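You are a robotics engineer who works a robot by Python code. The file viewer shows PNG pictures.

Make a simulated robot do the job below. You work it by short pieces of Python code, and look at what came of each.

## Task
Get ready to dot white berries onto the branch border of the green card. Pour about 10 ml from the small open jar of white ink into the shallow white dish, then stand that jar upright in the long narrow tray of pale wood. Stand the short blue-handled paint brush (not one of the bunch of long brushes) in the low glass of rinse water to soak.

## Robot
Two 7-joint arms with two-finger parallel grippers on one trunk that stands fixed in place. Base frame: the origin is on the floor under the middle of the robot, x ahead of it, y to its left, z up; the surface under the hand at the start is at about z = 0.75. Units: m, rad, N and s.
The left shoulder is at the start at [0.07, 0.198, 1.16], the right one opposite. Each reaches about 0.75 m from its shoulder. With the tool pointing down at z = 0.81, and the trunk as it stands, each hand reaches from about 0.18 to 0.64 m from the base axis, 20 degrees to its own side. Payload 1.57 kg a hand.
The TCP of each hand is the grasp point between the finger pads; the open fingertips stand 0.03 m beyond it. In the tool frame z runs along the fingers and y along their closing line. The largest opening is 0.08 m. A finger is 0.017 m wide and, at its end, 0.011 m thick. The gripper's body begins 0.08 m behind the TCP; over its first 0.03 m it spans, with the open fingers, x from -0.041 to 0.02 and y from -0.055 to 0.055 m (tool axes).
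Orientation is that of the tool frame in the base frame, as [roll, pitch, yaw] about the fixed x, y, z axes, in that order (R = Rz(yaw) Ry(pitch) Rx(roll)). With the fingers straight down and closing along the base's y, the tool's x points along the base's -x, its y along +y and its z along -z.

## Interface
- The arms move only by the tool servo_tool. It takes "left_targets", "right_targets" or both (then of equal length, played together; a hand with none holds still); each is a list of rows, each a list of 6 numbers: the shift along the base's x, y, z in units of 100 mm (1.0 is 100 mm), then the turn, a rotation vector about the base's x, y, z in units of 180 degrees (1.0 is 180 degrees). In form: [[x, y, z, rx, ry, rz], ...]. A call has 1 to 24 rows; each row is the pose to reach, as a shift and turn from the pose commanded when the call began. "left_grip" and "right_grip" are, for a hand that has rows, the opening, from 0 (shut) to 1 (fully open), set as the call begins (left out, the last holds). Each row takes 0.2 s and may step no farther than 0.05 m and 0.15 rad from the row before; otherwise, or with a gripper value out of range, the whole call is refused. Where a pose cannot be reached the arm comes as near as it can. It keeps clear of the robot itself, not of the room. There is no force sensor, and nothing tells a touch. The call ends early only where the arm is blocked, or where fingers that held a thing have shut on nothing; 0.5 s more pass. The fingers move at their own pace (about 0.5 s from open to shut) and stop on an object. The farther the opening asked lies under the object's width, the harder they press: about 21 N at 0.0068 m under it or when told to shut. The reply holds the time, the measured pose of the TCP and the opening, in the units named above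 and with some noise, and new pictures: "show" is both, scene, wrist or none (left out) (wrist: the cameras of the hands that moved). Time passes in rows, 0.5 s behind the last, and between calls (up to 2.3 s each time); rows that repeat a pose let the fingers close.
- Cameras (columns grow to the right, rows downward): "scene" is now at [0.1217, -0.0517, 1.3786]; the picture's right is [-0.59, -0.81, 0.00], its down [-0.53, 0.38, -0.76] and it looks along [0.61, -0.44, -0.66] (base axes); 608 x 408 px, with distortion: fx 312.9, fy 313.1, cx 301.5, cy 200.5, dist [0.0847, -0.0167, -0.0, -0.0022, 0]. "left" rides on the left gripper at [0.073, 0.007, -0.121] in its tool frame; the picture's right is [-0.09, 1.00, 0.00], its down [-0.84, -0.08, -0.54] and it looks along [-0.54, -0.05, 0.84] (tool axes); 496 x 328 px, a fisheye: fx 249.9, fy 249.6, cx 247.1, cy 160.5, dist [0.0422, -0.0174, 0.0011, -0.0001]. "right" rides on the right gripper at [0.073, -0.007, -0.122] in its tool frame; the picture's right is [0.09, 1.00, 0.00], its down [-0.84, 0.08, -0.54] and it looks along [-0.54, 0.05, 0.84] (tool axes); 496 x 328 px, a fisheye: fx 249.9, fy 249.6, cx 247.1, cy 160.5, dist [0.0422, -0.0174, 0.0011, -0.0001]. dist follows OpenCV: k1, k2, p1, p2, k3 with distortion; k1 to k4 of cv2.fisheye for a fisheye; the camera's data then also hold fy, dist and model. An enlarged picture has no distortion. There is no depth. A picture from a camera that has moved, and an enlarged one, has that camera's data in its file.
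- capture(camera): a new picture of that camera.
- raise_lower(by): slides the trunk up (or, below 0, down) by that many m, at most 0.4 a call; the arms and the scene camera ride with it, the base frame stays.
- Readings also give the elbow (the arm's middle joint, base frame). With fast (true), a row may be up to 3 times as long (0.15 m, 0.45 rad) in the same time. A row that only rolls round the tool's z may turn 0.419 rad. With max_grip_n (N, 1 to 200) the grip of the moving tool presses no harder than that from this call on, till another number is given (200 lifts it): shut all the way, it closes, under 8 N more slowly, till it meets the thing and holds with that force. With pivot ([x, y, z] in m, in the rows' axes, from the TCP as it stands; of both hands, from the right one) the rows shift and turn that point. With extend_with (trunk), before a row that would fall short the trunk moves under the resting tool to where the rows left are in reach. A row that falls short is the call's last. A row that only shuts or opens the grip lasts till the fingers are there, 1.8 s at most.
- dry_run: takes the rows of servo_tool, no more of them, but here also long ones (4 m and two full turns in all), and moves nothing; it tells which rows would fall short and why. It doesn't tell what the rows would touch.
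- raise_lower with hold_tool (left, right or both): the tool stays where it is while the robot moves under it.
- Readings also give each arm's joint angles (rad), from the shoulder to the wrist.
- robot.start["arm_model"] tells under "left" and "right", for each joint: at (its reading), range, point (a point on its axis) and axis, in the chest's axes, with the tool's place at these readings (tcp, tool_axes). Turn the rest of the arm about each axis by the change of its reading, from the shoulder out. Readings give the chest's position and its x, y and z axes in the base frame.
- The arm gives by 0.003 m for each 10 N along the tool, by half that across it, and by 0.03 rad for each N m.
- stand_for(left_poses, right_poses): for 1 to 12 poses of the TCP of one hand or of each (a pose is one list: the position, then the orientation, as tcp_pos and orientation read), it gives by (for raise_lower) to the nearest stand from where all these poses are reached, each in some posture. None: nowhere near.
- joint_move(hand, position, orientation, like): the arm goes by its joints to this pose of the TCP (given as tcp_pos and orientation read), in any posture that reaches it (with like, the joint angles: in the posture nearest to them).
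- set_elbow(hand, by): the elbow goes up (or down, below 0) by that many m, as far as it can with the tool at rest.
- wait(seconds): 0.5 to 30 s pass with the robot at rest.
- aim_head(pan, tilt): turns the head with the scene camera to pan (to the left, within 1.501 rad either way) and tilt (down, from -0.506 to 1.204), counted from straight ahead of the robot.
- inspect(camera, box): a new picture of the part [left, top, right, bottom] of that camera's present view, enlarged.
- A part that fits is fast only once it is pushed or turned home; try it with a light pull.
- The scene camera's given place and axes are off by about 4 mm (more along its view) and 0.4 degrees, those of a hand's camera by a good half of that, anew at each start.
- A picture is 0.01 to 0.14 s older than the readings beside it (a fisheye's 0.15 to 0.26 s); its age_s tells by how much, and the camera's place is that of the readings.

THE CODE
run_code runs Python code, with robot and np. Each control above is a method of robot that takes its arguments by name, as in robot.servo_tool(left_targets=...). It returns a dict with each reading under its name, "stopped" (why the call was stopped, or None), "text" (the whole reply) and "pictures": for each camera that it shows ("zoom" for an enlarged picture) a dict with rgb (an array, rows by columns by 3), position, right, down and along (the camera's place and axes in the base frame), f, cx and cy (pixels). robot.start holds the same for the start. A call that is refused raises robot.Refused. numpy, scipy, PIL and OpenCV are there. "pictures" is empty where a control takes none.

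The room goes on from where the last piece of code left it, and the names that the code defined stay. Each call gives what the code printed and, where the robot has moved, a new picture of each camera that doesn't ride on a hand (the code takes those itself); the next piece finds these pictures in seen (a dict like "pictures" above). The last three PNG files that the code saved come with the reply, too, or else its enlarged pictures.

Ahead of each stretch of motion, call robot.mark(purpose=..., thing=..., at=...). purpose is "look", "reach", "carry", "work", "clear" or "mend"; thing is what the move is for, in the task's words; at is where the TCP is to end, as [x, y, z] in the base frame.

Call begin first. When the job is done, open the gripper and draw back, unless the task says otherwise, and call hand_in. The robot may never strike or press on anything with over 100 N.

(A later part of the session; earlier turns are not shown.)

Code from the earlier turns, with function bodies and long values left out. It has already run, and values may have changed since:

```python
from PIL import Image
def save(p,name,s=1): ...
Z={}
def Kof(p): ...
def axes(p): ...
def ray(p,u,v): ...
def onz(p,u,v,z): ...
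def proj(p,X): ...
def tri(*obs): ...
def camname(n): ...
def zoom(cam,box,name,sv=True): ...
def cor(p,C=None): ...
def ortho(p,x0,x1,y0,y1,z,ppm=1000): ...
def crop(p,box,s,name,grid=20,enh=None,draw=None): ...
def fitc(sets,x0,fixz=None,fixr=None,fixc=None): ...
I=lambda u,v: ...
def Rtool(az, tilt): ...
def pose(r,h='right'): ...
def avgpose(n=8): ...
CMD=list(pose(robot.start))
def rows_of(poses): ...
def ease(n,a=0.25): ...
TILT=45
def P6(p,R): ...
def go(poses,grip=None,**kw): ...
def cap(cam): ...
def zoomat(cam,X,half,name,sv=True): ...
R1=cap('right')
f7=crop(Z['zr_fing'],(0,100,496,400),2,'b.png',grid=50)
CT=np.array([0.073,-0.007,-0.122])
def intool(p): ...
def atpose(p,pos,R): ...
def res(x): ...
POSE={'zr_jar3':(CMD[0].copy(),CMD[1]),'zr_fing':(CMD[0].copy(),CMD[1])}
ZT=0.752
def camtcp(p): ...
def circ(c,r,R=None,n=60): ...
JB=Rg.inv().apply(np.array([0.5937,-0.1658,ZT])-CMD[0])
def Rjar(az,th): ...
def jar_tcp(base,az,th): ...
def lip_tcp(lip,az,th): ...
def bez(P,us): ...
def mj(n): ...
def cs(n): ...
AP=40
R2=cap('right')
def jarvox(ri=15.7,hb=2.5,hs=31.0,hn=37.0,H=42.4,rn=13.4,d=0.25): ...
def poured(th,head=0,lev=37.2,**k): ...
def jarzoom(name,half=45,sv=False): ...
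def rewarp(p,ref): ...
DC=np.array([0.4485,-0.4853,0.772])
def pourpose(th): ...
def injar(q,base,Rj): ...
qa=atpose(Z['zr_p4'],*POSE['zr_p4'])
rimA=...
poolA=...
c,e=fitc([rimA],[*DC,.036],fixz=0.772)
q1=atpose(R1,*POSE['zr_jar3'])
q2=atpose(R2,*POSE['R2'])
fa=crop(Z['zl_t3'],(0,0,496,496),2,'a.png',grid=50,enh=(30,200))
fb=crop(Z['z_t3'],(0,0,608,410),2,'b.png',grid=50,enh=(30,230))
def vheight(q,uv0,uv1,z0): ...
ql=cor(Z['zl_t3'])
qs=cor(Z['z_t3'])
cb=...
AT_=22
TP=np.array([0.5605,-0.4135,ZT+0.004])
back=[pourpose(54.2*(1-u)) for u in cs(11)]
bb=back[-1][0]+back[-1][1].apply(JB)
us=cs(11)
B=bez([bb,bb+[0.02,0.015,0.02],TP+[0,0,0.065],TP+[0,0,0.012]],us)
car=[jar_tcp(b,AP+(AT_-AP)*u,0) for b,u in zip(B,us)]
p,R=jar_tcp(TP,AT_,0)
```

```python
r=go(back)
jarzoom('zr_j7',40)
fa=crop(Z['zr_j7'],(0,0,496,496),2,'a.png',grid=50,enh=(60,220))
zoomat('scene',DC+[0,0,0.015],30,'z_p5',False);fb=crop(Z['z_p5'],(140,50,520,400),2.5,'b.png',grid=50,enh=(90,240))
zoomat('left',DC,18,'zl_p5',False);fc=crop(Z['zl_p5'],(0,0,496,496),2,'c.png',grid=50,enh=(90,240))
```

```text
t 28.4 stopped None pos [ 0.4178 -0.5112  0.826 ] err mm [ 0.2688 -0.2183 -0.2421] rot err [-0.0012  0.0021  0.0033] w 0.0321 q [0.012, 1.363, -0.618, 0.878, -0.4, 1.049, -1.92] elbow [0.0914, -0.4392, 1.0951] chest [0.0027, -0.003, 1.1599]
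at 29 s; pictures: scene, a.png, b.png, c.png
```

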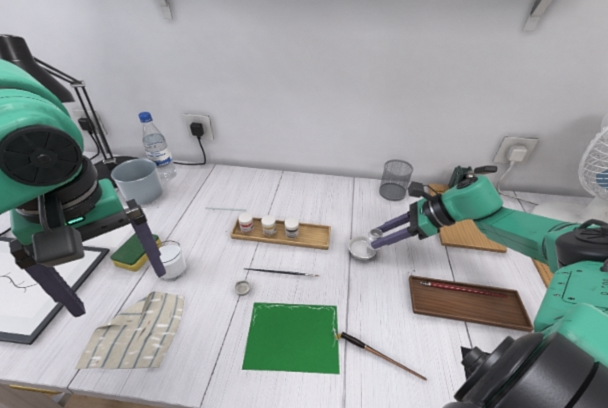

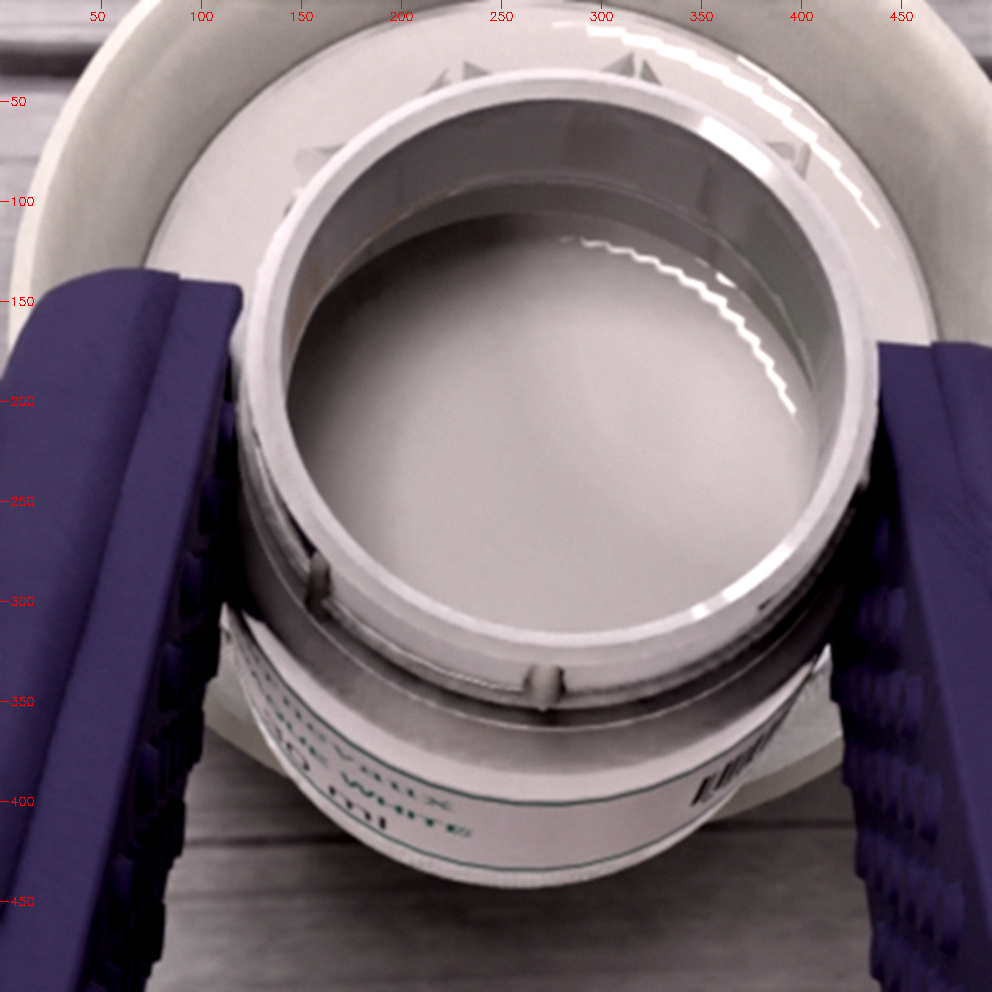

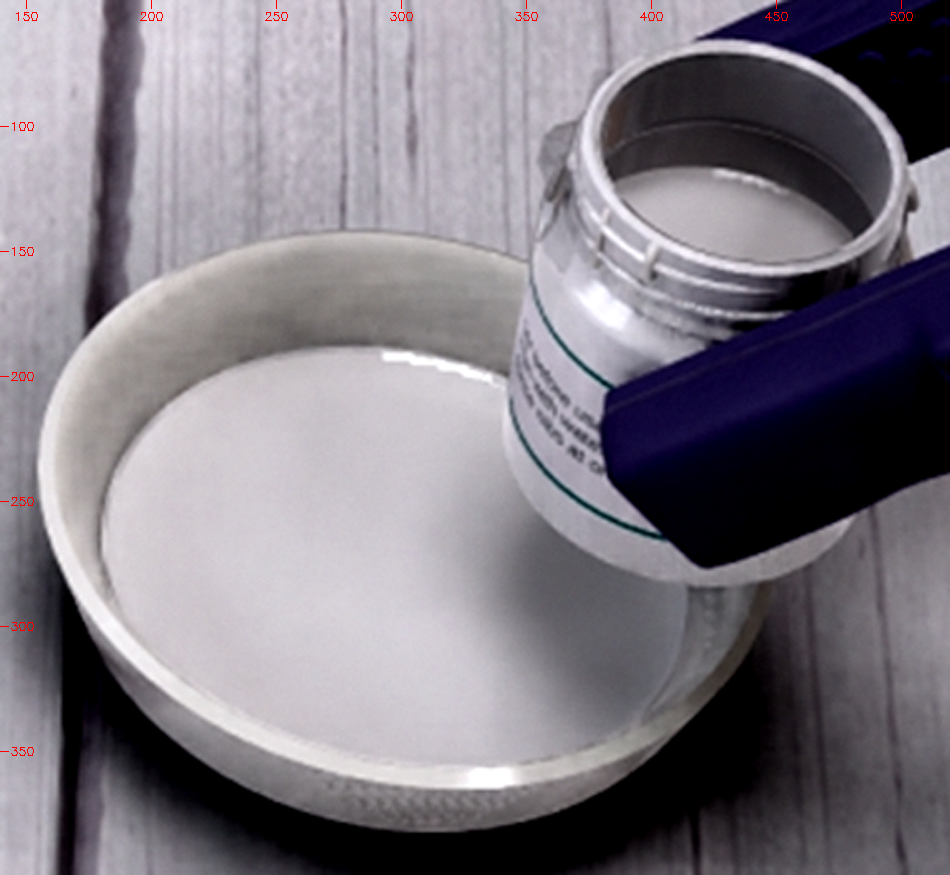

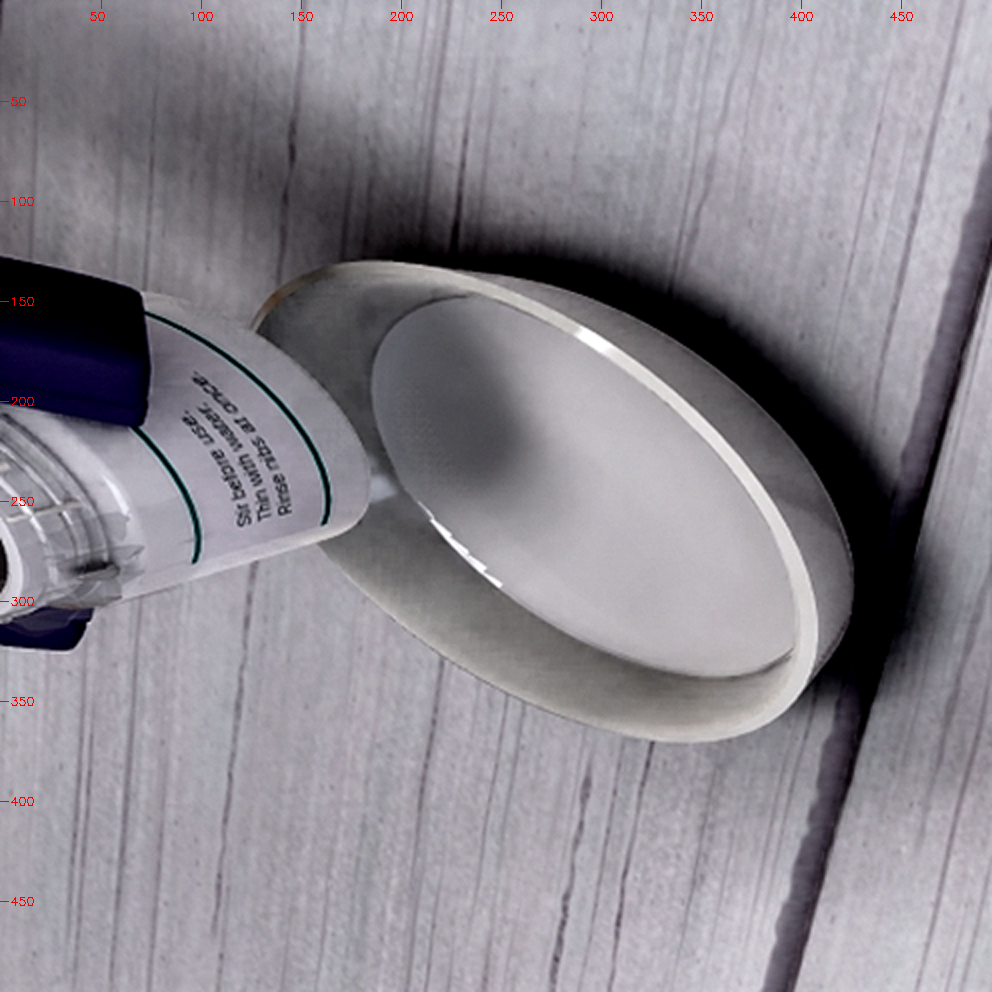

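```python
qa=atpose(Z['zr_j7'],*POSE['zr_j7']);qs=cor(Z['z_p5']);ql=cor(Z['zl_p5'])
base=CMD[0]+CMD[1].apply(JB);zr=base[2]+.0424
riA=(qa,fa,[(565,98),(470,113),(380,162),(310,245),(281,350),(295,450),(350,540),(450,610),(565,633),(680,612),(770,552),(830,465),(846,370),(825,265),(765,178),(670,117)])
riS=(qs,fb,[(730,53),(670,64),(622,95),(600,145),(615,190),(655,228),(715,255),(780,263),(840,248),(878,215),(891,175),(878,125),(840,87),(790,62)])
lA=(qa,fa,[(295,365),(325,298),(380,252),(450,222),(530,212),(620,222),(690,252)])
lS=(qs,fb,[(618,180),(650,170),(690,166),(740,171),(790,190),(825,212),(852,236)])
nA=(qa,fa,[(335,270),(400,215),(470,188),(550,180),(630,192),(700,225),(765,280),(800,345)])
nS=(qs,fb,[(610,160),(650,133),(700,121),(750,123),(800,141),(845,175),(872,212)])
cA,e=fitc([riA],[*base,.0134],fixz=zr);cS,e2=fitc([riS],[*base,.0134],fixz=zr);print(cA,e,cS,e2)
for rr in(.0134,.015,.0157,.0162):
    print('r',rr,'level h',[round((fitc([l],[*c[:2],zr-.02,rr],fixc=c[:2],fixr=rr)[0][2]-base[2])*1e3,1) for l,c in((lA,cA),(lS,cS))],'neck',[round((fitc([l],[*c[:2],zr-.01,rr],fixc=c[:2],fixr=rr)[0][2]-base[2])*1e3,1) for l,c in((nA,cA),(nS,cS))])
rimS=(qs,fb,[(520,260),(450,238),(360,229),(260,242),(165,277),(90,335),(47,415),(39,480),(62,570),(125,657),(215,727),(335,776),(445,790),(555,780),(655,745),(725,685),(765,610)])
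poolS=(qs,fb,[(505,382),(440,356),(360,346),(280,353),(200,383),(140,435),(107,495),(101,550),(112,600),(645,718),(675,670),(687,610)])
rimL=(ql,fc,[(255,325),(290,283),(340,263),(400,260),(480,274),(570,312),(660,372),(740,450),(795,540),(818,630),(800,697),(750,733),(680,742),(590,726),(500,690),(410,632),(340,567)])
poolL=(ql,fc,[(460,296),(410,314),(378,355),(372,400),(390,460),(430,520),(500,587),(570,635),(650,668),(720,677),(770,668)])
for a,b in((rimS,poolS),(rimL,poolL)):
    c,e=fitc([a],[*DC,.036],fixz=0.772);print('rim',c,e,'pool',fitc([b],[*DC[:2],.76,.026],fixc=c[:2]))
```

```text
[ 0.4306 -0.5     0.83    0.0135] 0.09 [ 0.4265 -0.4985  0.83    0.0133] 0.25
r 0.0134 level h [np.float64(30.1), np.float64(26.9)] neck [np.float64(33.5), np.float64(33.1)]
r 0.015 level h [np.float64(25.9), np.float64(24.9)] neck [np.float64(29.5), np.float64(31.1)]
r 0.0157 level h [np.float64(24.1), np.float64(24.1)] neck [np.float64(27.8), np.float64(30.2)]
r 0.0162 level h [np.float64(22.8), np.float64(23.5)] neck [np.float64(26.5), np.float64(29.6)]
rim [ 0.4464 -0.4845  0.772   0.0359] 0.15 pool (array([ 0.4463, -0.4845,  0.7622,  0.0288]), 0.17)
rim [ 0.4462 -0.4844  0.772   0.0361] 0.27 pool (array([ 0.4462, -0.4844,  0.7625,  0.0289]), 0.14)
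at 29 s; pictures: none, as the robot has not moved
```

```python
TP=np.array([0.5612,-0.4122,ZT+0.004])
bb=CMD[0]+CMD[1].apply(JB);us=cs(11)
B=bez([bb,bb+[0.02,0.015,0.02],TP+[0,0,0.065],TP+[0,0,0.010]],us)
car=[jar_tcp(b,AP+(AT_-AP)*u,0) for b,u in zip(B,us)]
robot.mark(purpose='carry',thing='jar of white ink, into the long narrow tray of pale wood',at=[float(v) for v in jar_tcp(TP,AT_,0)[0]])
r=go(car)
R3=cap('right');save(R3,'r3.png',2);POSE['R3']=(CMD[0].copy(),CMD[1])
jarzoom('zr_j8');a=Z['zr_jar5']['rgb'];b=rewarp(Z['zr_j8'],Z['zr_jar5'])
zoomat('left',TP+[0,0,0.02],25,'zl_t4',False)
Image.fromarray(np.hstack([Z['zl_t4']['rgb'],np.dstack([a[...,1],b[...,1],b[...,1]])])).save('a.png')
zoomat('scene',TP+[0,0,0.02],35,'z_t4')
```

```text
t 31.2 stopped None pos [ 0.547  -0.4172  0.8055] err mm [-0.2686  0.3773  0.8579] rot err [0.0025 0.0025 0.0083] w 0.0321 q [0.45, 1.112, -0.812, 0.986, -0.909, 0.6, -1.255] elbow [0.1401, -0.4154, 1.0519] chest [0.0021, -0.0026, 1.159]
at 31 s; pictures: scene, r3.png, a.png, z_t4.png
```

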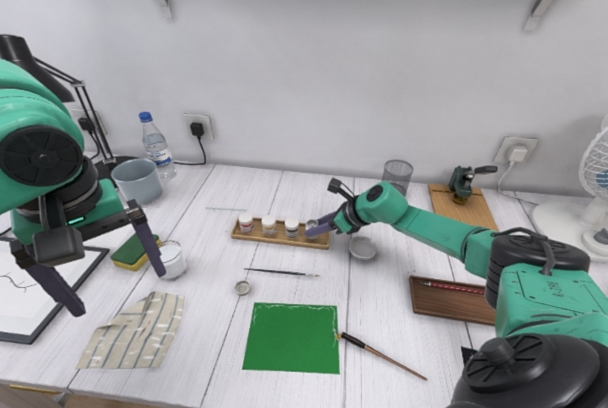

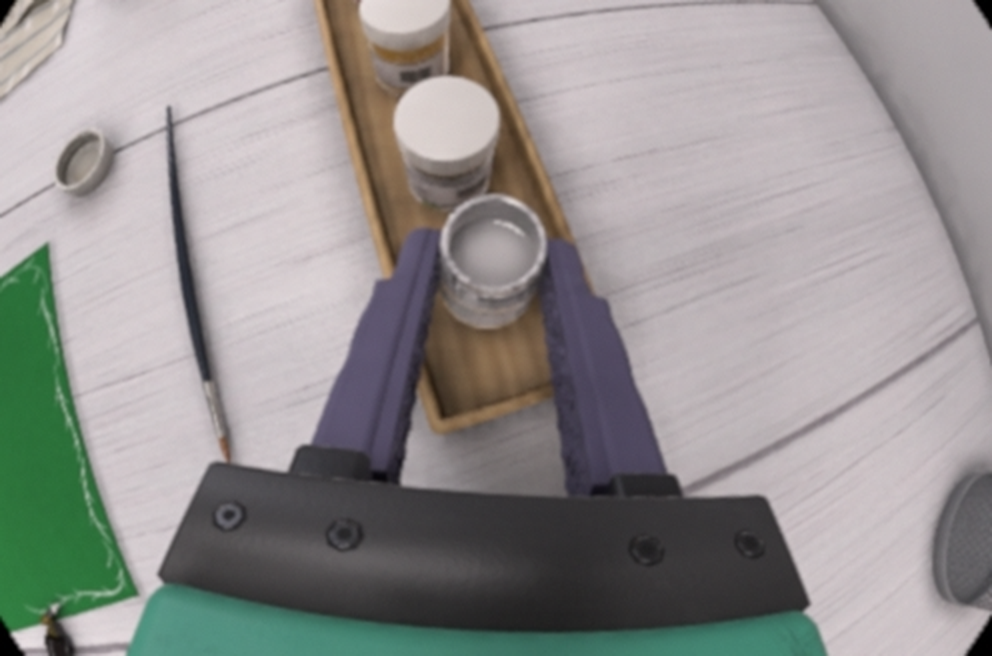

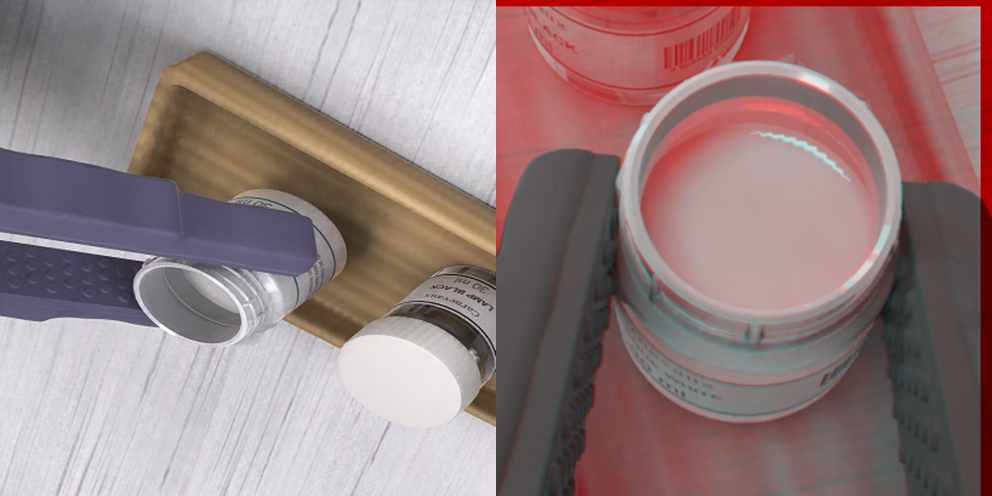

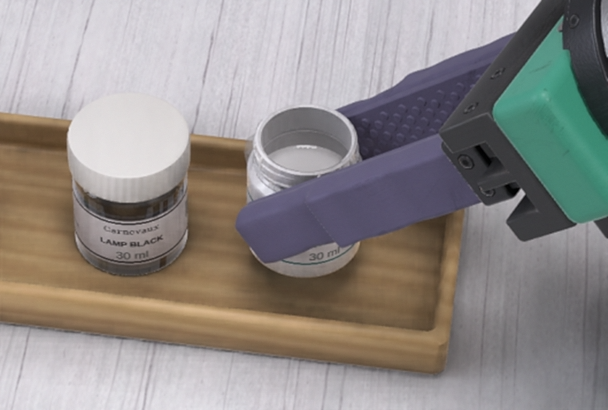

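```python
q3r=atpose(R3,*POSE['R3'])
ta=np.array([.707,.707,0]);tn=np.array([.707,-.707,0])
for uv in[(345,100),(392,260),(443,417),(545,389),(515,120),(560,230)]:
    X=onz(q3r,uv[0]/2-.25,uv[1]/2-.25,.767)-TP;print(uv,'along %.1f across %.1f'%(X@ta*1e3,X@tn*1e3))
zoomat('right',[0.515,-0.283,0.755],100,'zr_b1',False);POSE['zr_b1']=POSE['R3']
zoomat('right',[0.578,-0.216,0.753],24,'zr_b1e',False);POSE['zr_b1e']=POSE['R3']
zoomat('right',[0.468,-0.333,0.755],28,'zr_b1t',False);POSE['zr_b1t']=POSE['R3']
Image.fromarray(np.hstack([Z[k]['rgb'] for k in('zr_b1e','zr_b1t')])).save('a.png')
fb1=crop(Z['zr_b1'],(0,0,496,496),2,'b.png',grid=50)
zoom('scene',[238,248,326,296],'z_b1',False);fb2=crop(Z['z_b1'],(0,130,608,280),2,'c.png',grid=50)
```

```text
(345, 100) along 100.3 across -31.0
(392, 260) along 21.9 across -30.4
(443, 417) along -38.7 across -30.1
(545, 389) along -41.1 across 7.1
(515, 120) along 66.7 across 34.7
(560, 230) along 13.9 across 34.0
at 31 s; pictures: a.png, b.png, c.png
```

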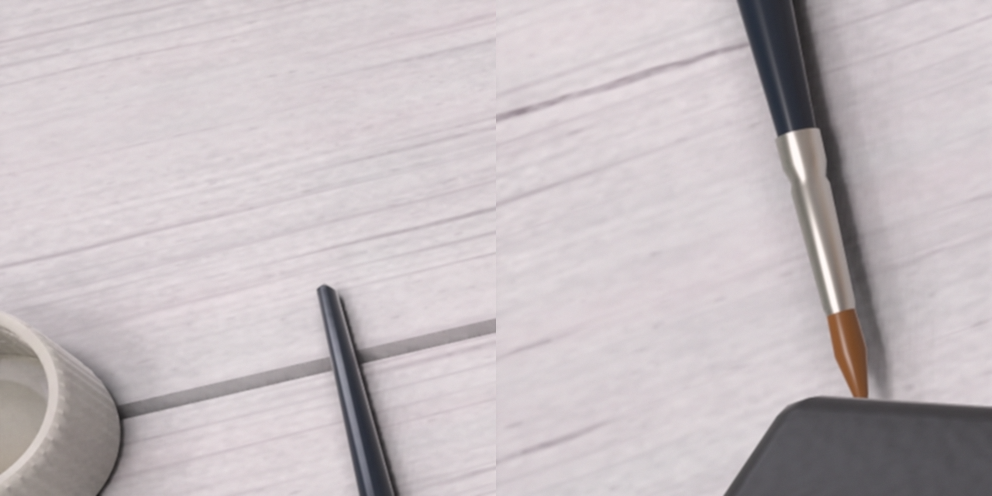

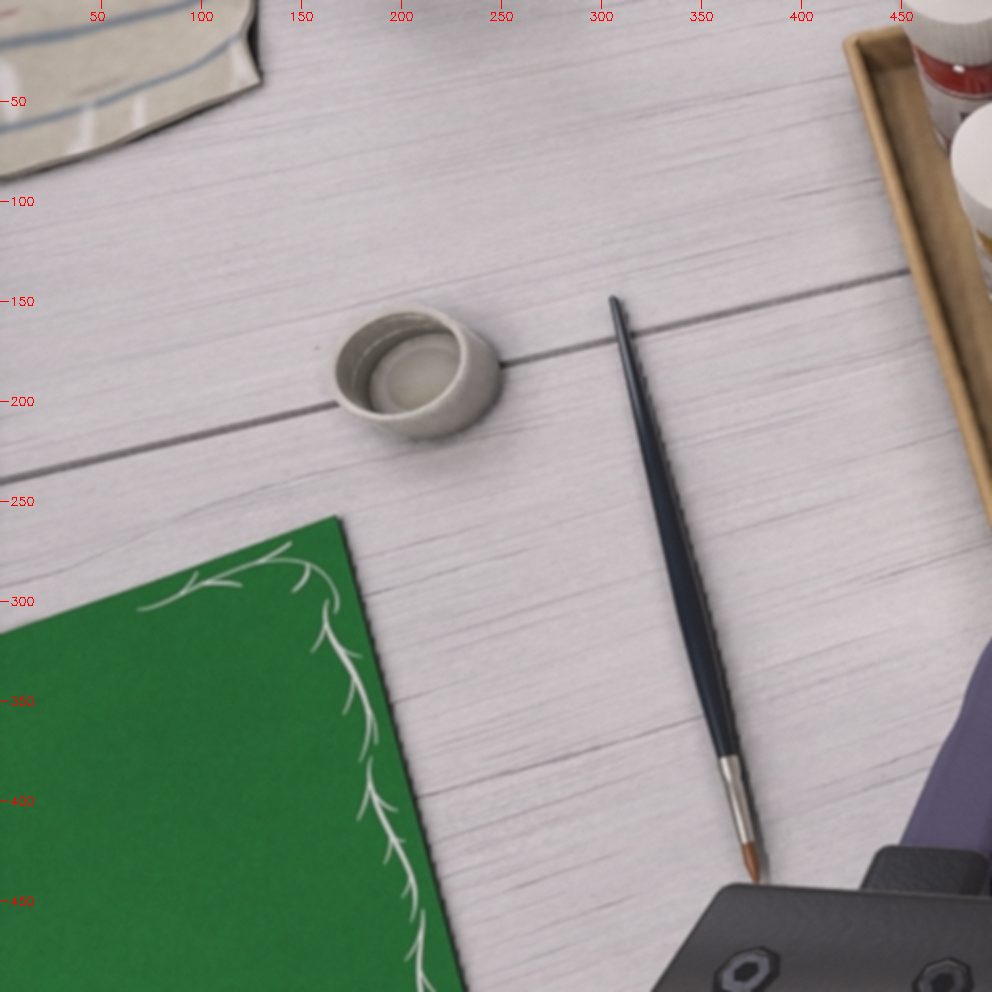

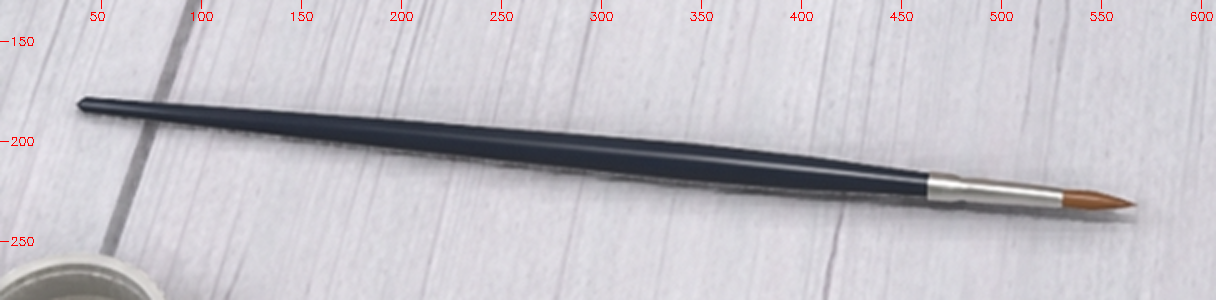

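```python
bb=CMD[0]+CMD[1].apply(JB);TP=TP+tn*0.002+ta*0.001-[0,0,0.0007]
ps=[jar_tcp(bb+(TP-bb)*np.array([min(1,1.6*u),min(1,1.6*u),u]),AT_,0) for u in cs(6)]
r=go(ps)
jarzoom('zr_j9');a=rewarp(Z['zr_j8'],Z['zr_jar5']);b=rewarp(Z['zr_j9'],Z['zr_jar5'])
zoomat('left',TP+[0,0,0.02],25,'zl_t5',False)
Image.fromarray(np.hstack([Z['zl_t5']['rgb'],np.dstack([a[...,1],b[...,1],b[...,1]])])).save('a.png')
zoomat('scene',TP+[0.015,0.015,0.02],28,'z_t5',False);fb=crop(Z['z_t5'],(0,0,608,410),2,'b.png',grid=50)
```

```text
t 32.6 stopped None pos [ 0.5493 -0.4183  0.7957] err mm [-0.0896 -0.0157  1.7579] rot err [-0.0002 -0.0007  0.0046] w 0.0321 q [0.452, 1.073, -0.81, 0.939, -0.902, 0.6, -1.293] elbow [0.1455, -0.4074, 1.0465] chest [0.0017, -0.0023, 1.1591]
at 33 s; pictures: scene, a.png, b.png
```

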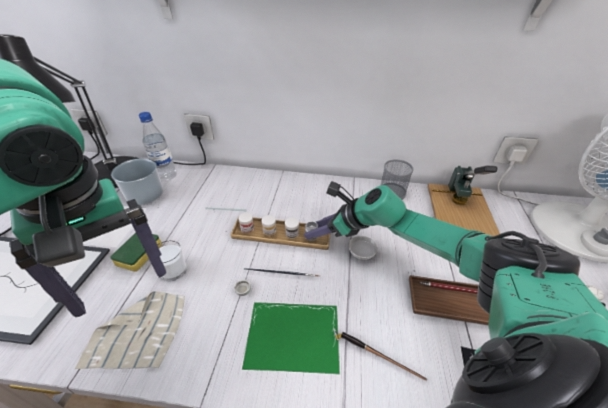

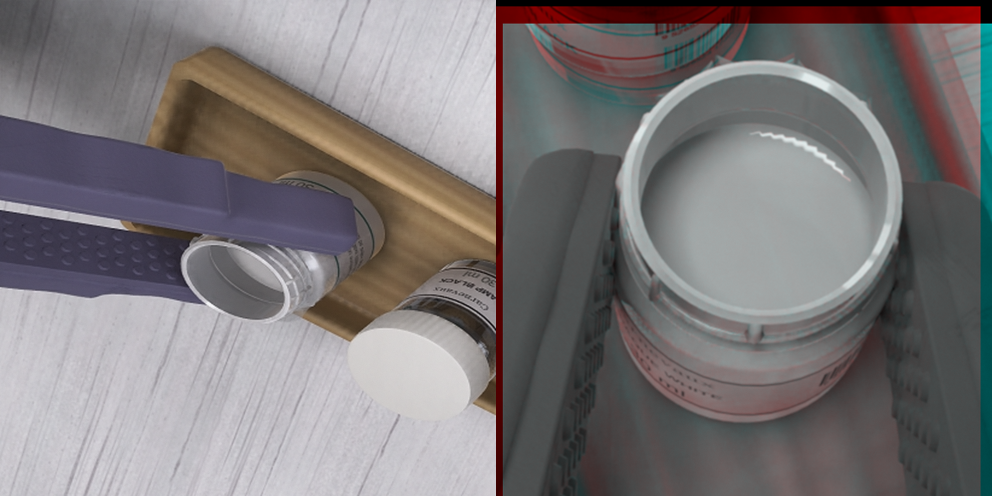

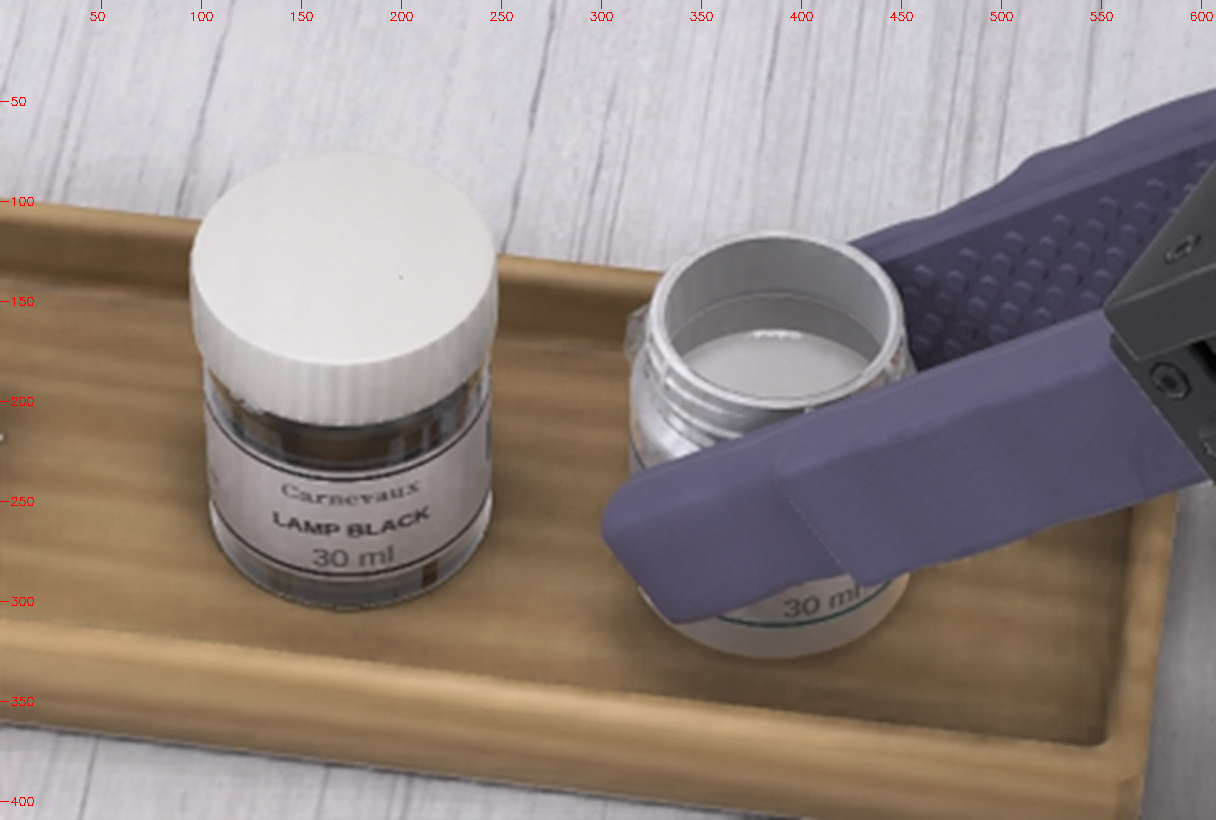

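```python
qs=cor(Z['z_t5'])
bS=(qs,fb,[(222,548),(255,585),(300,605),(350,610),(400,602),(445,578),(478,545)])
wS=(qs,fb,[(680,628),(725,651),(775,658),(825,650),(870,627),(900,592)])
for s_ in(bS,wS):
    c,e=fitc([s_],[.58,-.4,.756,.0169],fixz=.7565,fixr=.0169);print(c,e,c[:3]@ta,c[:3]@tn)
zoomat('right',TP+[0.018,0.018,0.02],70,'zr_t5',False);POSE['zr_t5']=(CMD[0].copy(),CMD[1]);fa=crop(Z['zr_t5'],(0,0,496,496),2,'a.png',grid=50,enh=(30,220))
zoomat('left',TP+[0.018,0.018,0.01],20,'zl_t6',False);fc=crop(Z['zl_t6'],(0,0,496,496),2,'c.png',grid=50,enh=(20,200))
print((camtcp(Z['zr_t5'])-CMD[0])*1e3,(R3['position']-POSE['R3'][1].apply(CT)-POSE['R3'][0])*1e3)
```

```text
[ 0.5972 -0.3731  0.7565  0.0169] 0.12 0.1584232853568016 0.6859735564713967
[ 0.5606 -0.4106  0.7565  0.0169] 0.11 0.10608517499328583 0.6866474497406602
[-0.0421  0.6735  0.672 ] [ 1.0789 -1.9335 -1.428 ]
at 33 s; pictures: a.png, c.png
```

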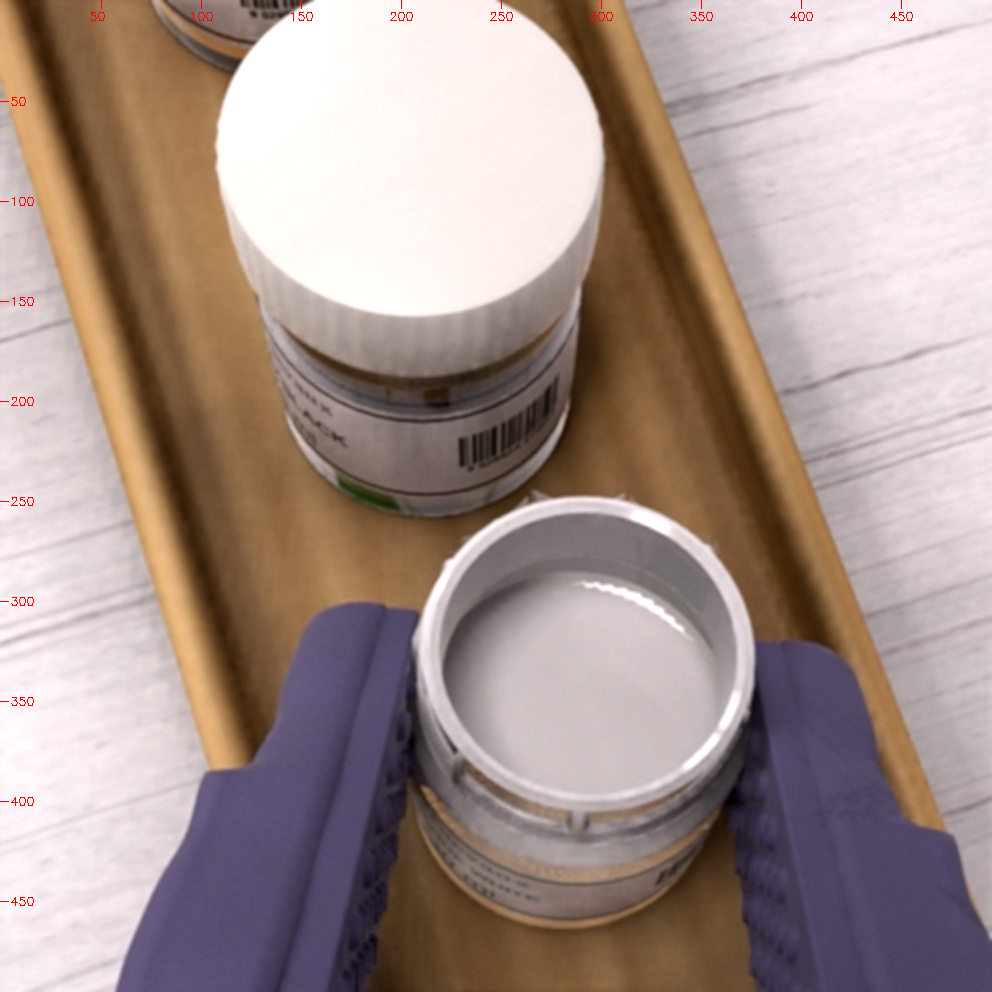

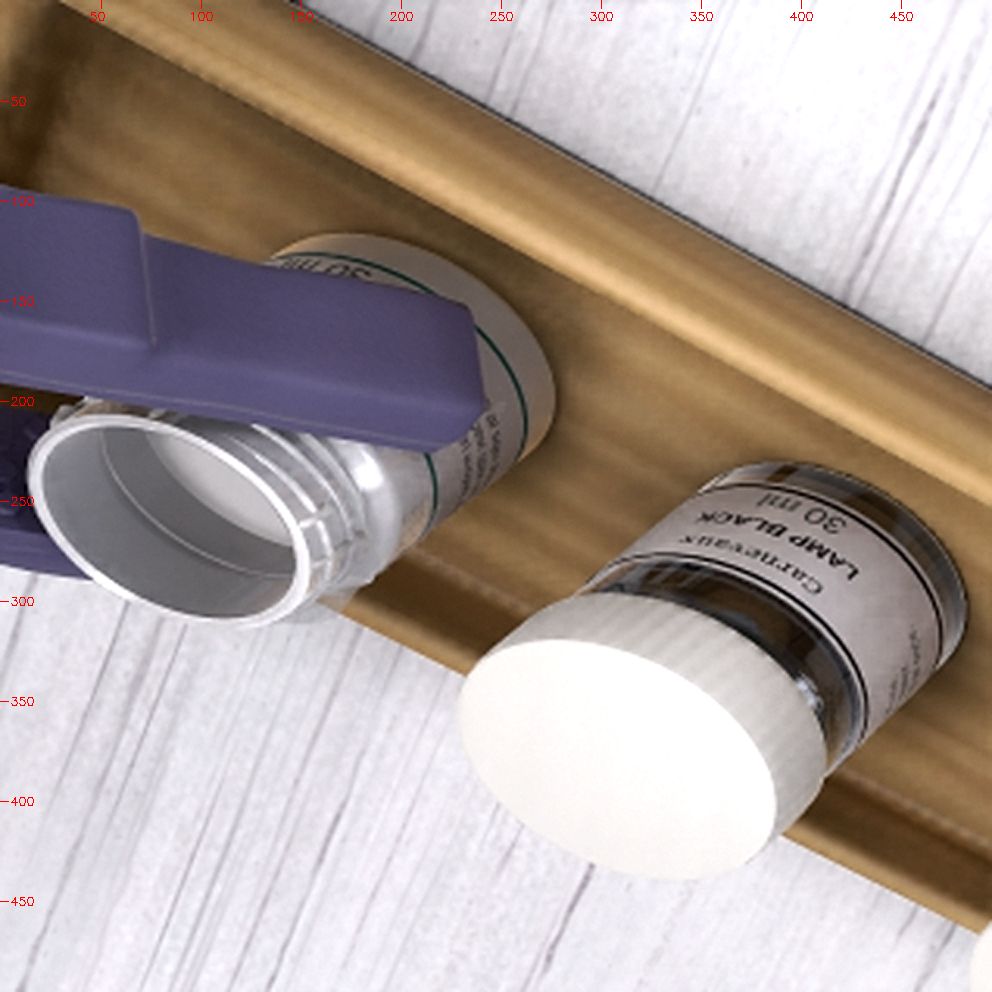

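```python
qa=atpose(Z['zr_t5'],*POSE['zr_t5']);ql=cor(Z['zl_t6'])
bA=(qa,fa,[(295,445),(325,482),(370,508),(425,517),(470,511),(530,475),(560,435)]);wA=(qa,fa,[(425,845),(455,888),(505,919),(560,930),(615,921),(665,892),(700,850)])
bL=(ql,fc,[(735,466),(780,460),(830,469),(890,497),(940,543),(965,590),(966,625)]);wL=(ql,fc,[(300,241),(355,232),(410,242),(470,271),(520,315),(550,365),(555,405)])
A=[];b=[]
for bs,ws in((bS,wS),(bA,wA),(bL,wL)):
    cb=fitc([bs],[.6,-.37,.756,.0169],fixz=.7565,fixr=.0169)[0];cw=fitc([ws],[.56,-.41,.756,.0169],fixz=.7565,fixr=.0169)[0]
    o=bs[0]['position'];k=(cw[:2]-o[:2])/(o[2]-cw[2]);print(cb,cw,cw[:2]-cb[:2],k)
    A+=[[1,0,k[0]],[0,1,k[1]]];b+=list(cw[:2]-cb[:2])
print(np.linalg.lstsq(np.array(A),np.array(b),rcond=None)[0]*1e3)
```

```text
[ 0.5972 -0.3731  0.7565  0.0169] [ 0.5606 -0.4106  0.7565  0.0169] [-0.0365 -0.0375] [ 0.7083 -0.575 ]
[ 0.6019 -0.375   0.7565  0.0169] [ 0.5644 -0.4119  0.7565  0.0169] [-0.0375 -0.0369] [0.2869 0.0833]
[ 0.5983 -0.3705  0.7565  0.0169] [ 0.5616 -0.4077  0.7565  0.0169] [-0.0366 -0.0372] [ 0.4573 -0.9737]
[-37.1419 -36.9474   0.514 ]
at 33 s; pictures: none, as the robot has not moved
```

```python
robot.mark(purpose='clear',thing='jar of white ink in the tray',at=[float(v) for v in CMD[0]])
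r=go([(CMD[0]-[0,0,0.0005],CMD[1])]*2,0.55)
jarzoom('zr_j10',70,True)
zoomat('scene',TP+[0.015,0.015,0.02],28,'z_t6')
qe=atpose(Z['zr_b1e'],*POSE['R3']);qt=atpose(Z['zr_b1t'],*POSE['R3']);qb=atpose(Z['zr_b1'],*POSE['R3']);qf=atpose(Z['zr_fing'],*POSE['zr_fing'])
print('end',onz(qe,324.5,284,ZT+.0012),onz(qf,*f7(685,395),ZT+.0012),tri((qe,324.5,284),(qf,*f7(685,395))))
print('ferr',onz(qt,798-496,133,ZT+.0043))
print('FL',onz(qb,*fb1(337,515),ZT+.0003),tri((qb,*fb1(337,515)),(q1,206.5,224)))
```

```text
t 33.4 stopped None pos [ 0.5494 -0.4183  0.7932] err mm [ 0.0104 -0.0157 -0.2421] rot err [ 0.0002 -0.0016  0.0056] w 0.0441 q [0.452, 1.07, -0.806, 0.935, -0.901, 0.6, -1.299] elbow [0.1477, -0.4062, 1.0472] chest [0.0019, -0.0024, 1.159]
end [ 0.5815 -0.2204  0.7532] [ 0.5804 -0.2165  0.7532] (array([ 0.5822, -0.2167,  0.7496]), [0.0006, 0.0006])
ferr [ 0.4799 -0.3281  0.7563]
FL [ 0.4898 -0.197   0.7523] (array([ 0.4875, -0.1927,  0.7489]), [0.0019, 0.0019])
at 33 s; pictures: scene, zr_j10.png, z_t6.png
```

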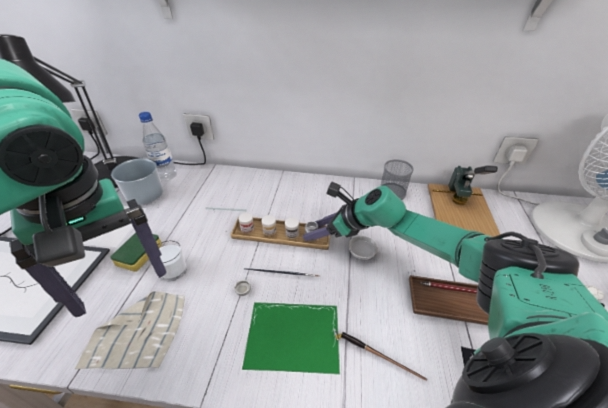

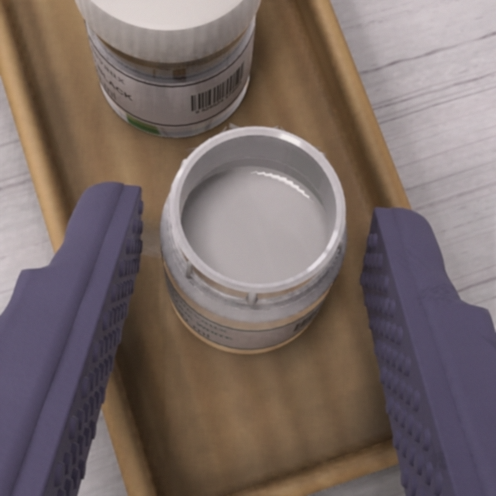

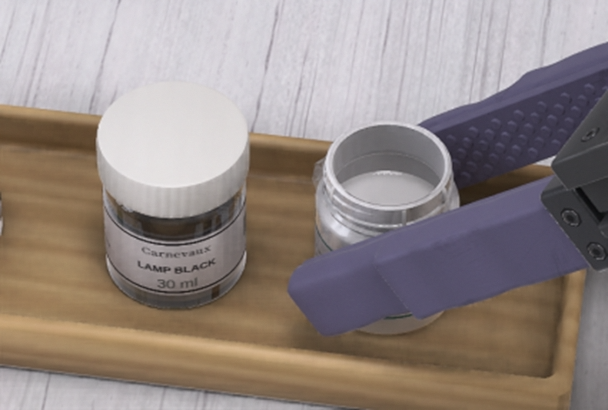

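```python
BE=np.array([0.5795,-0.2172,ZT+.0012]);BF=np.array([0.4772,-0.3252,ZT+.0043])
bd=(BE-BF)/np.linalg.norm(BE-BF);BT=BF-bd*0.0358;AB=np.degrees(np.arctan2(bd[1],bd[0]));print(BT,AB,np.linalg.norm(BE-BT))
SG=0.103;BG=BT+bd*SG
p0,R0_=CMD[0].copy(),CMD[1]
p1=p0-R0_.apply([0,0,0.035])+[0,0,0.018]
out=[(p0+(p1-p0)*u,R0_) for u in(0.08,0.3,0.62,1.0)]
preB=np.r_[BG[:2],ZT+0.03+0.02]
us=cs(12);B=bez([p1,p1+[-0.02,0.0,0.025],preB+[0,0,0.06],preB],us)
tob=[(b,Rtool(AT_+(AB-AT_)*u,TILT*(1-u))) for b,u in zip(B,us)]
print(np.array([p+R.apply([0,0,0.03]) for p,R in tob]))
print(robot.dry_run(right_targets=rows_of(out+tob))['text'])
robot.mark(purpose='clear',thing='jar of white ink in the tray',at=[float(v) for v in p1])
r=go(out)
robot.mark(purpose='reach',thing='short blue-handled paint brush',at=[float(BG[0]),float(BG[1]),ZT+0.03])
r=go(tob,0.28)
R4=cap('right');save(R4,'r4.png',2);POSE['R4']=(CMD[0].copy(),CMD[1])
zoomat('left',BG+[0,0,0.01],22,'zl_b2',False);fl2=crop(Z['zl_b2'],(0,0,496,496),2,'a.png',grid=50)
zoomat('scene',BG+[0,0,0.01],45,'z_b2',False);fs2=crop(Z['z_b2'],(0,0,608,410),2,'b.png',grid=50)
```

```text
[ 0.4526 -0.3512  0.757 ] 46.552572537889944 0.18459146480897348
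[[ 0.5439 -0.4191  0.8171]
 [ 0.5391 -0.4133  0.8219]
 [ 0.5348 -0.4001  0.8254]
 [ 0.5315 -0.3818  0.8267]
 [ 0.529  -0.3604  0.8257]
 [ 0.5273 -0.338   0.8223]
 [ 0.5261 -0.3163  0.8163]
 [ 0.5254 -0.2976  0.8075]
 [ 0.5249 -0.284   0.7961]
 [ 0.5243 -0.2775  0.7839]
 [ 0.5237 -0.2763  0.7751]
 [ 0.5234 -0.2764  0.772 ]]
every row is in reach
t 34.8 stopped None pos [ 0.5247 -0.426   0.8365] err mm [-1.743   1.5554  0.3091] rot err [-0.0013  0.0021  0.0036] w 0.0441 q [0.33, 1.285, -0.752, 1.173, -0.845, 0.571, -1.208] elbow [0.1177, -0.4298, 1.0841] chest [0.0022, -0.0026, 1.159]
t 37.8 stopped None pos [ 0.5227 -0.2767  0.803 ] err mm [-0.7027 -0.277   1.    ] rot err [0.0025 0.0026 0.0045] w 0.022 q [1.054, 0.752, -1.154, 0.962, -1.901, 1.4, -0.658] elbow [0.2459, -0.35, 1.0713] chest [0.003, -0.0006, 1.1598]
at 38 s; pictures: scene, r4.png, a.png, b.png
```

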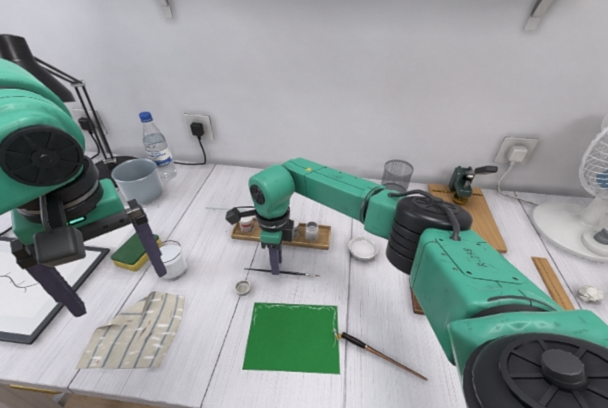

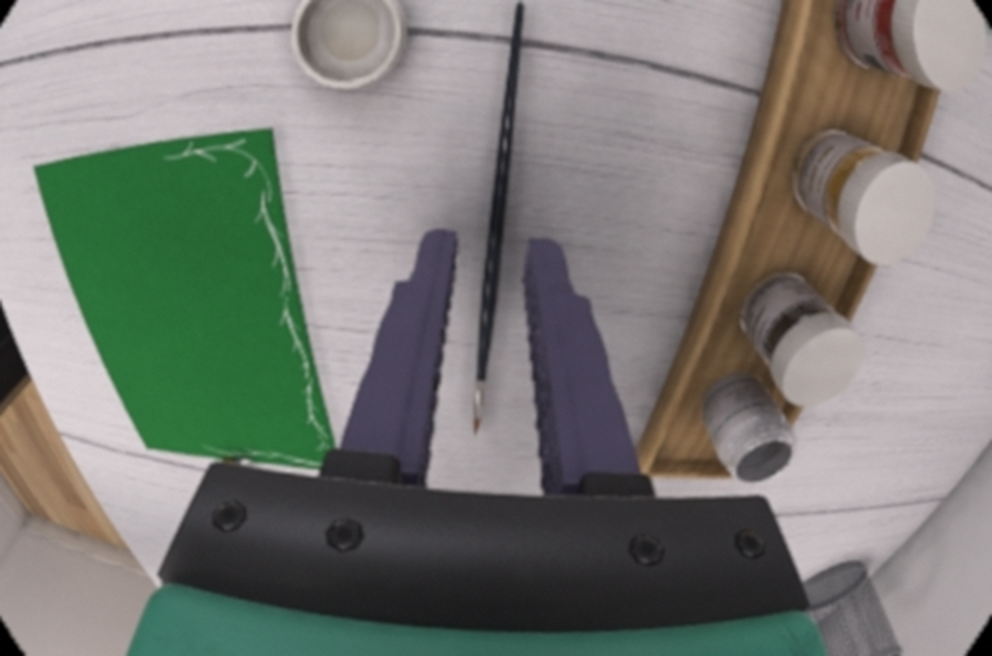

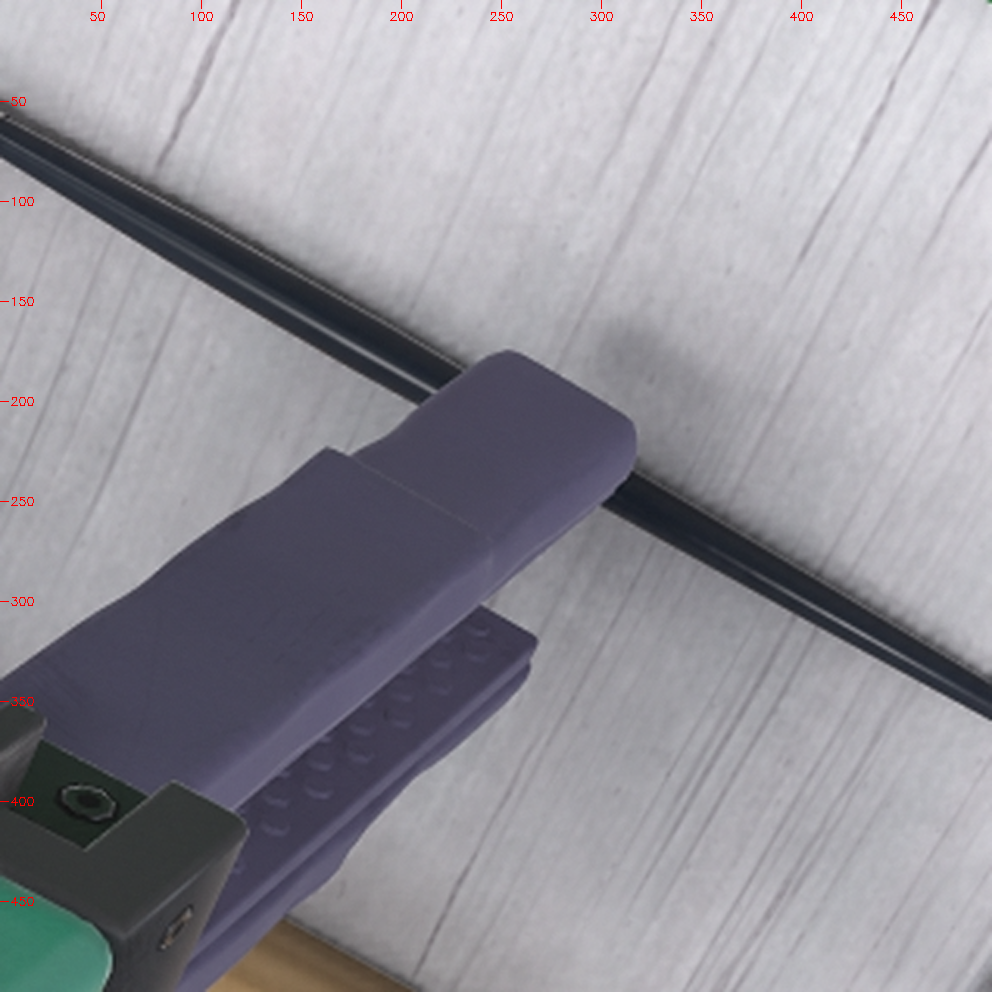

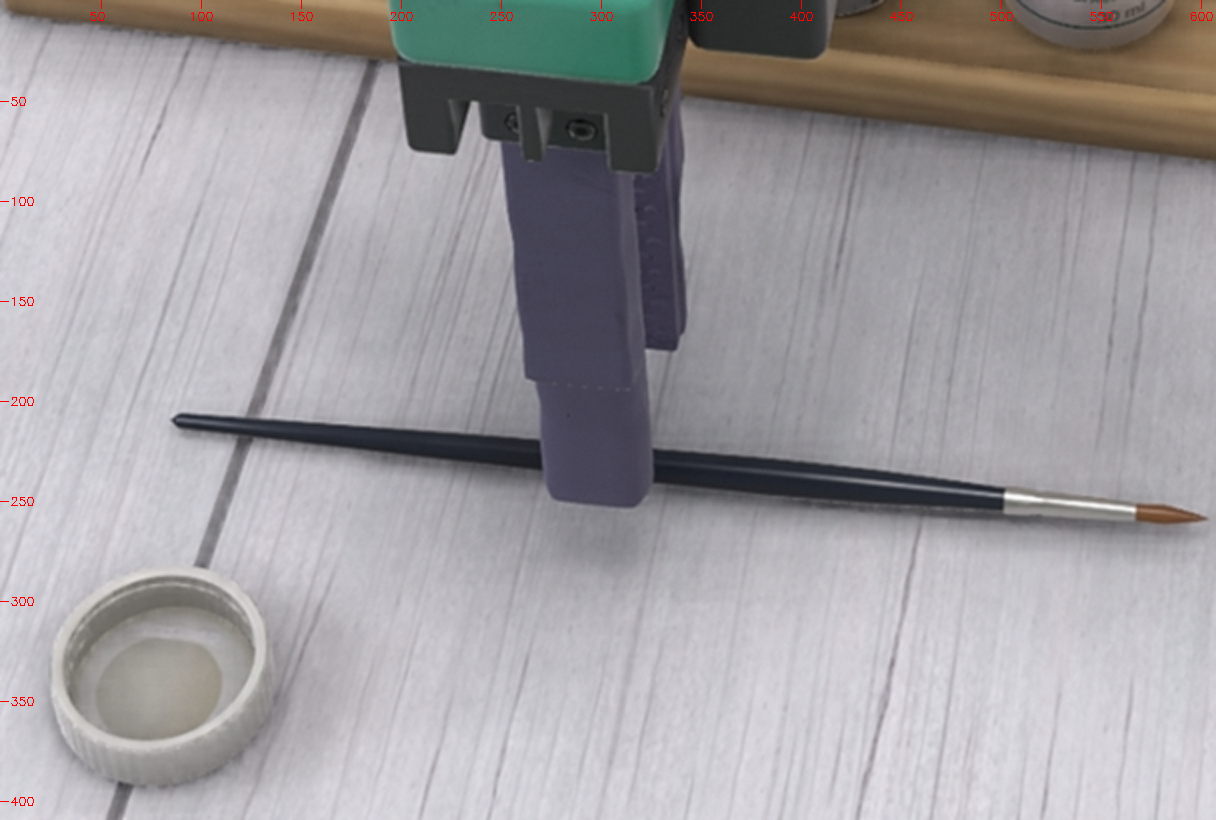

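```python
zoom('right',[205,85,290,170],'zr_b2',False);POSE['zr_b2']=POSE['R4']
q=intool(Z['zr_b2']);g=Z['zr_b2']['rgb'].astype(float).mean(2)
fr2=crop(Z['zr_b2'],(0,0,496,496),2,'a.png',grid=50)
for v in(20,60,100,140,200,300):
    row=g[v,200:310];idx=np.where(row<0.5*(row.min()+np.median(row)))[0]+200
    u=(idx.min()+idx.max())/2;d=ray(q,u,v);o=q['position'];print(v,idx.min(),idx.max(),(o+d*(0.047-o[2])/d[2])*1e3)
def toolcam(q,pos,R,Xtool,uv):
    # camera in the tool frame, shifted so that the known tool point falls on its pixel
    w=injar(q,pos,R);d=ray(w,*uv);e=np.array(Xtool)-w['position'];sh=e-d*(d@e);w['position']=w['position']+sh;print(' shift',sh*1e3);return w
def ony(w,uv,y):
    d=ray(w,*uv);o=w['position'];return o+d*(y-o[1])/d[1]
wl=toolcam(cor(Z['zl_b2']),*CMD,[.0082,.0122,.03],fl2(538,642))
ws=toolcam(cor(Z['z_b2']),*CMD,[-.0082,.0122,.03],fs2(678,350))
for y in(0,0.001):
    print('y',y,[ony(wl,fl2(*uv),y)*1e3 for uv in[(400,366),(650,503),(950,675)]],[ony(ws,fs2(*uv),y)*1e3 for uv in[(172,421),(530,452),(665,466),(1004,501),(1208,519)]])
```

```text
20 248 289 [24.0697  1.5979 47.    ]
60 244 285 [19.1769  1.6091 47.    ]
100 240 281 [14.1298  1.6205 47.    ]
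140 236 277 [ 8.9211  1.6324 47.    ]
200 229 271 [ 0.7814  1.5866 47.    ]
300 219 261 [-13.7029   1.6168  47.    ]
 shift [ 0.4817  2.226  -1.6028]
 shift [ 1.6596  1.526  -1.4314]
y 0 [array([-21.336 ,   0.    ,  46.7923]), array([ 8.0411,  0.    , 48.6615]), array([45.9974,  0.    , 49.6262])] [array([82.2341,  0.    , 50.0004]), array([16.9078,  0.    , 47.5866]), array([-7.3589,  0.    , 47.3703]), array([-67.6202,  -0.    ,  46.7876]), array([-103.3847,    0.    ,   45.5506])]
y 0.001 [array([-21.7285,   1.    ,  48.2074]), array([ 7.748 ,  1.    , 50.0829]), array([45.8327,  1.    , 51.0509])] [array([82.6736,  1.    , 51.4137]), array([17.1997,  1.    , 48.9946]), array([-7.1217,  1.    , 48.7777]), array([-67.5192,   1.    ,  48.1937]), array([-103.3646,    1.    ,   46.9539])]
at 38 s; pictures: a.png
```

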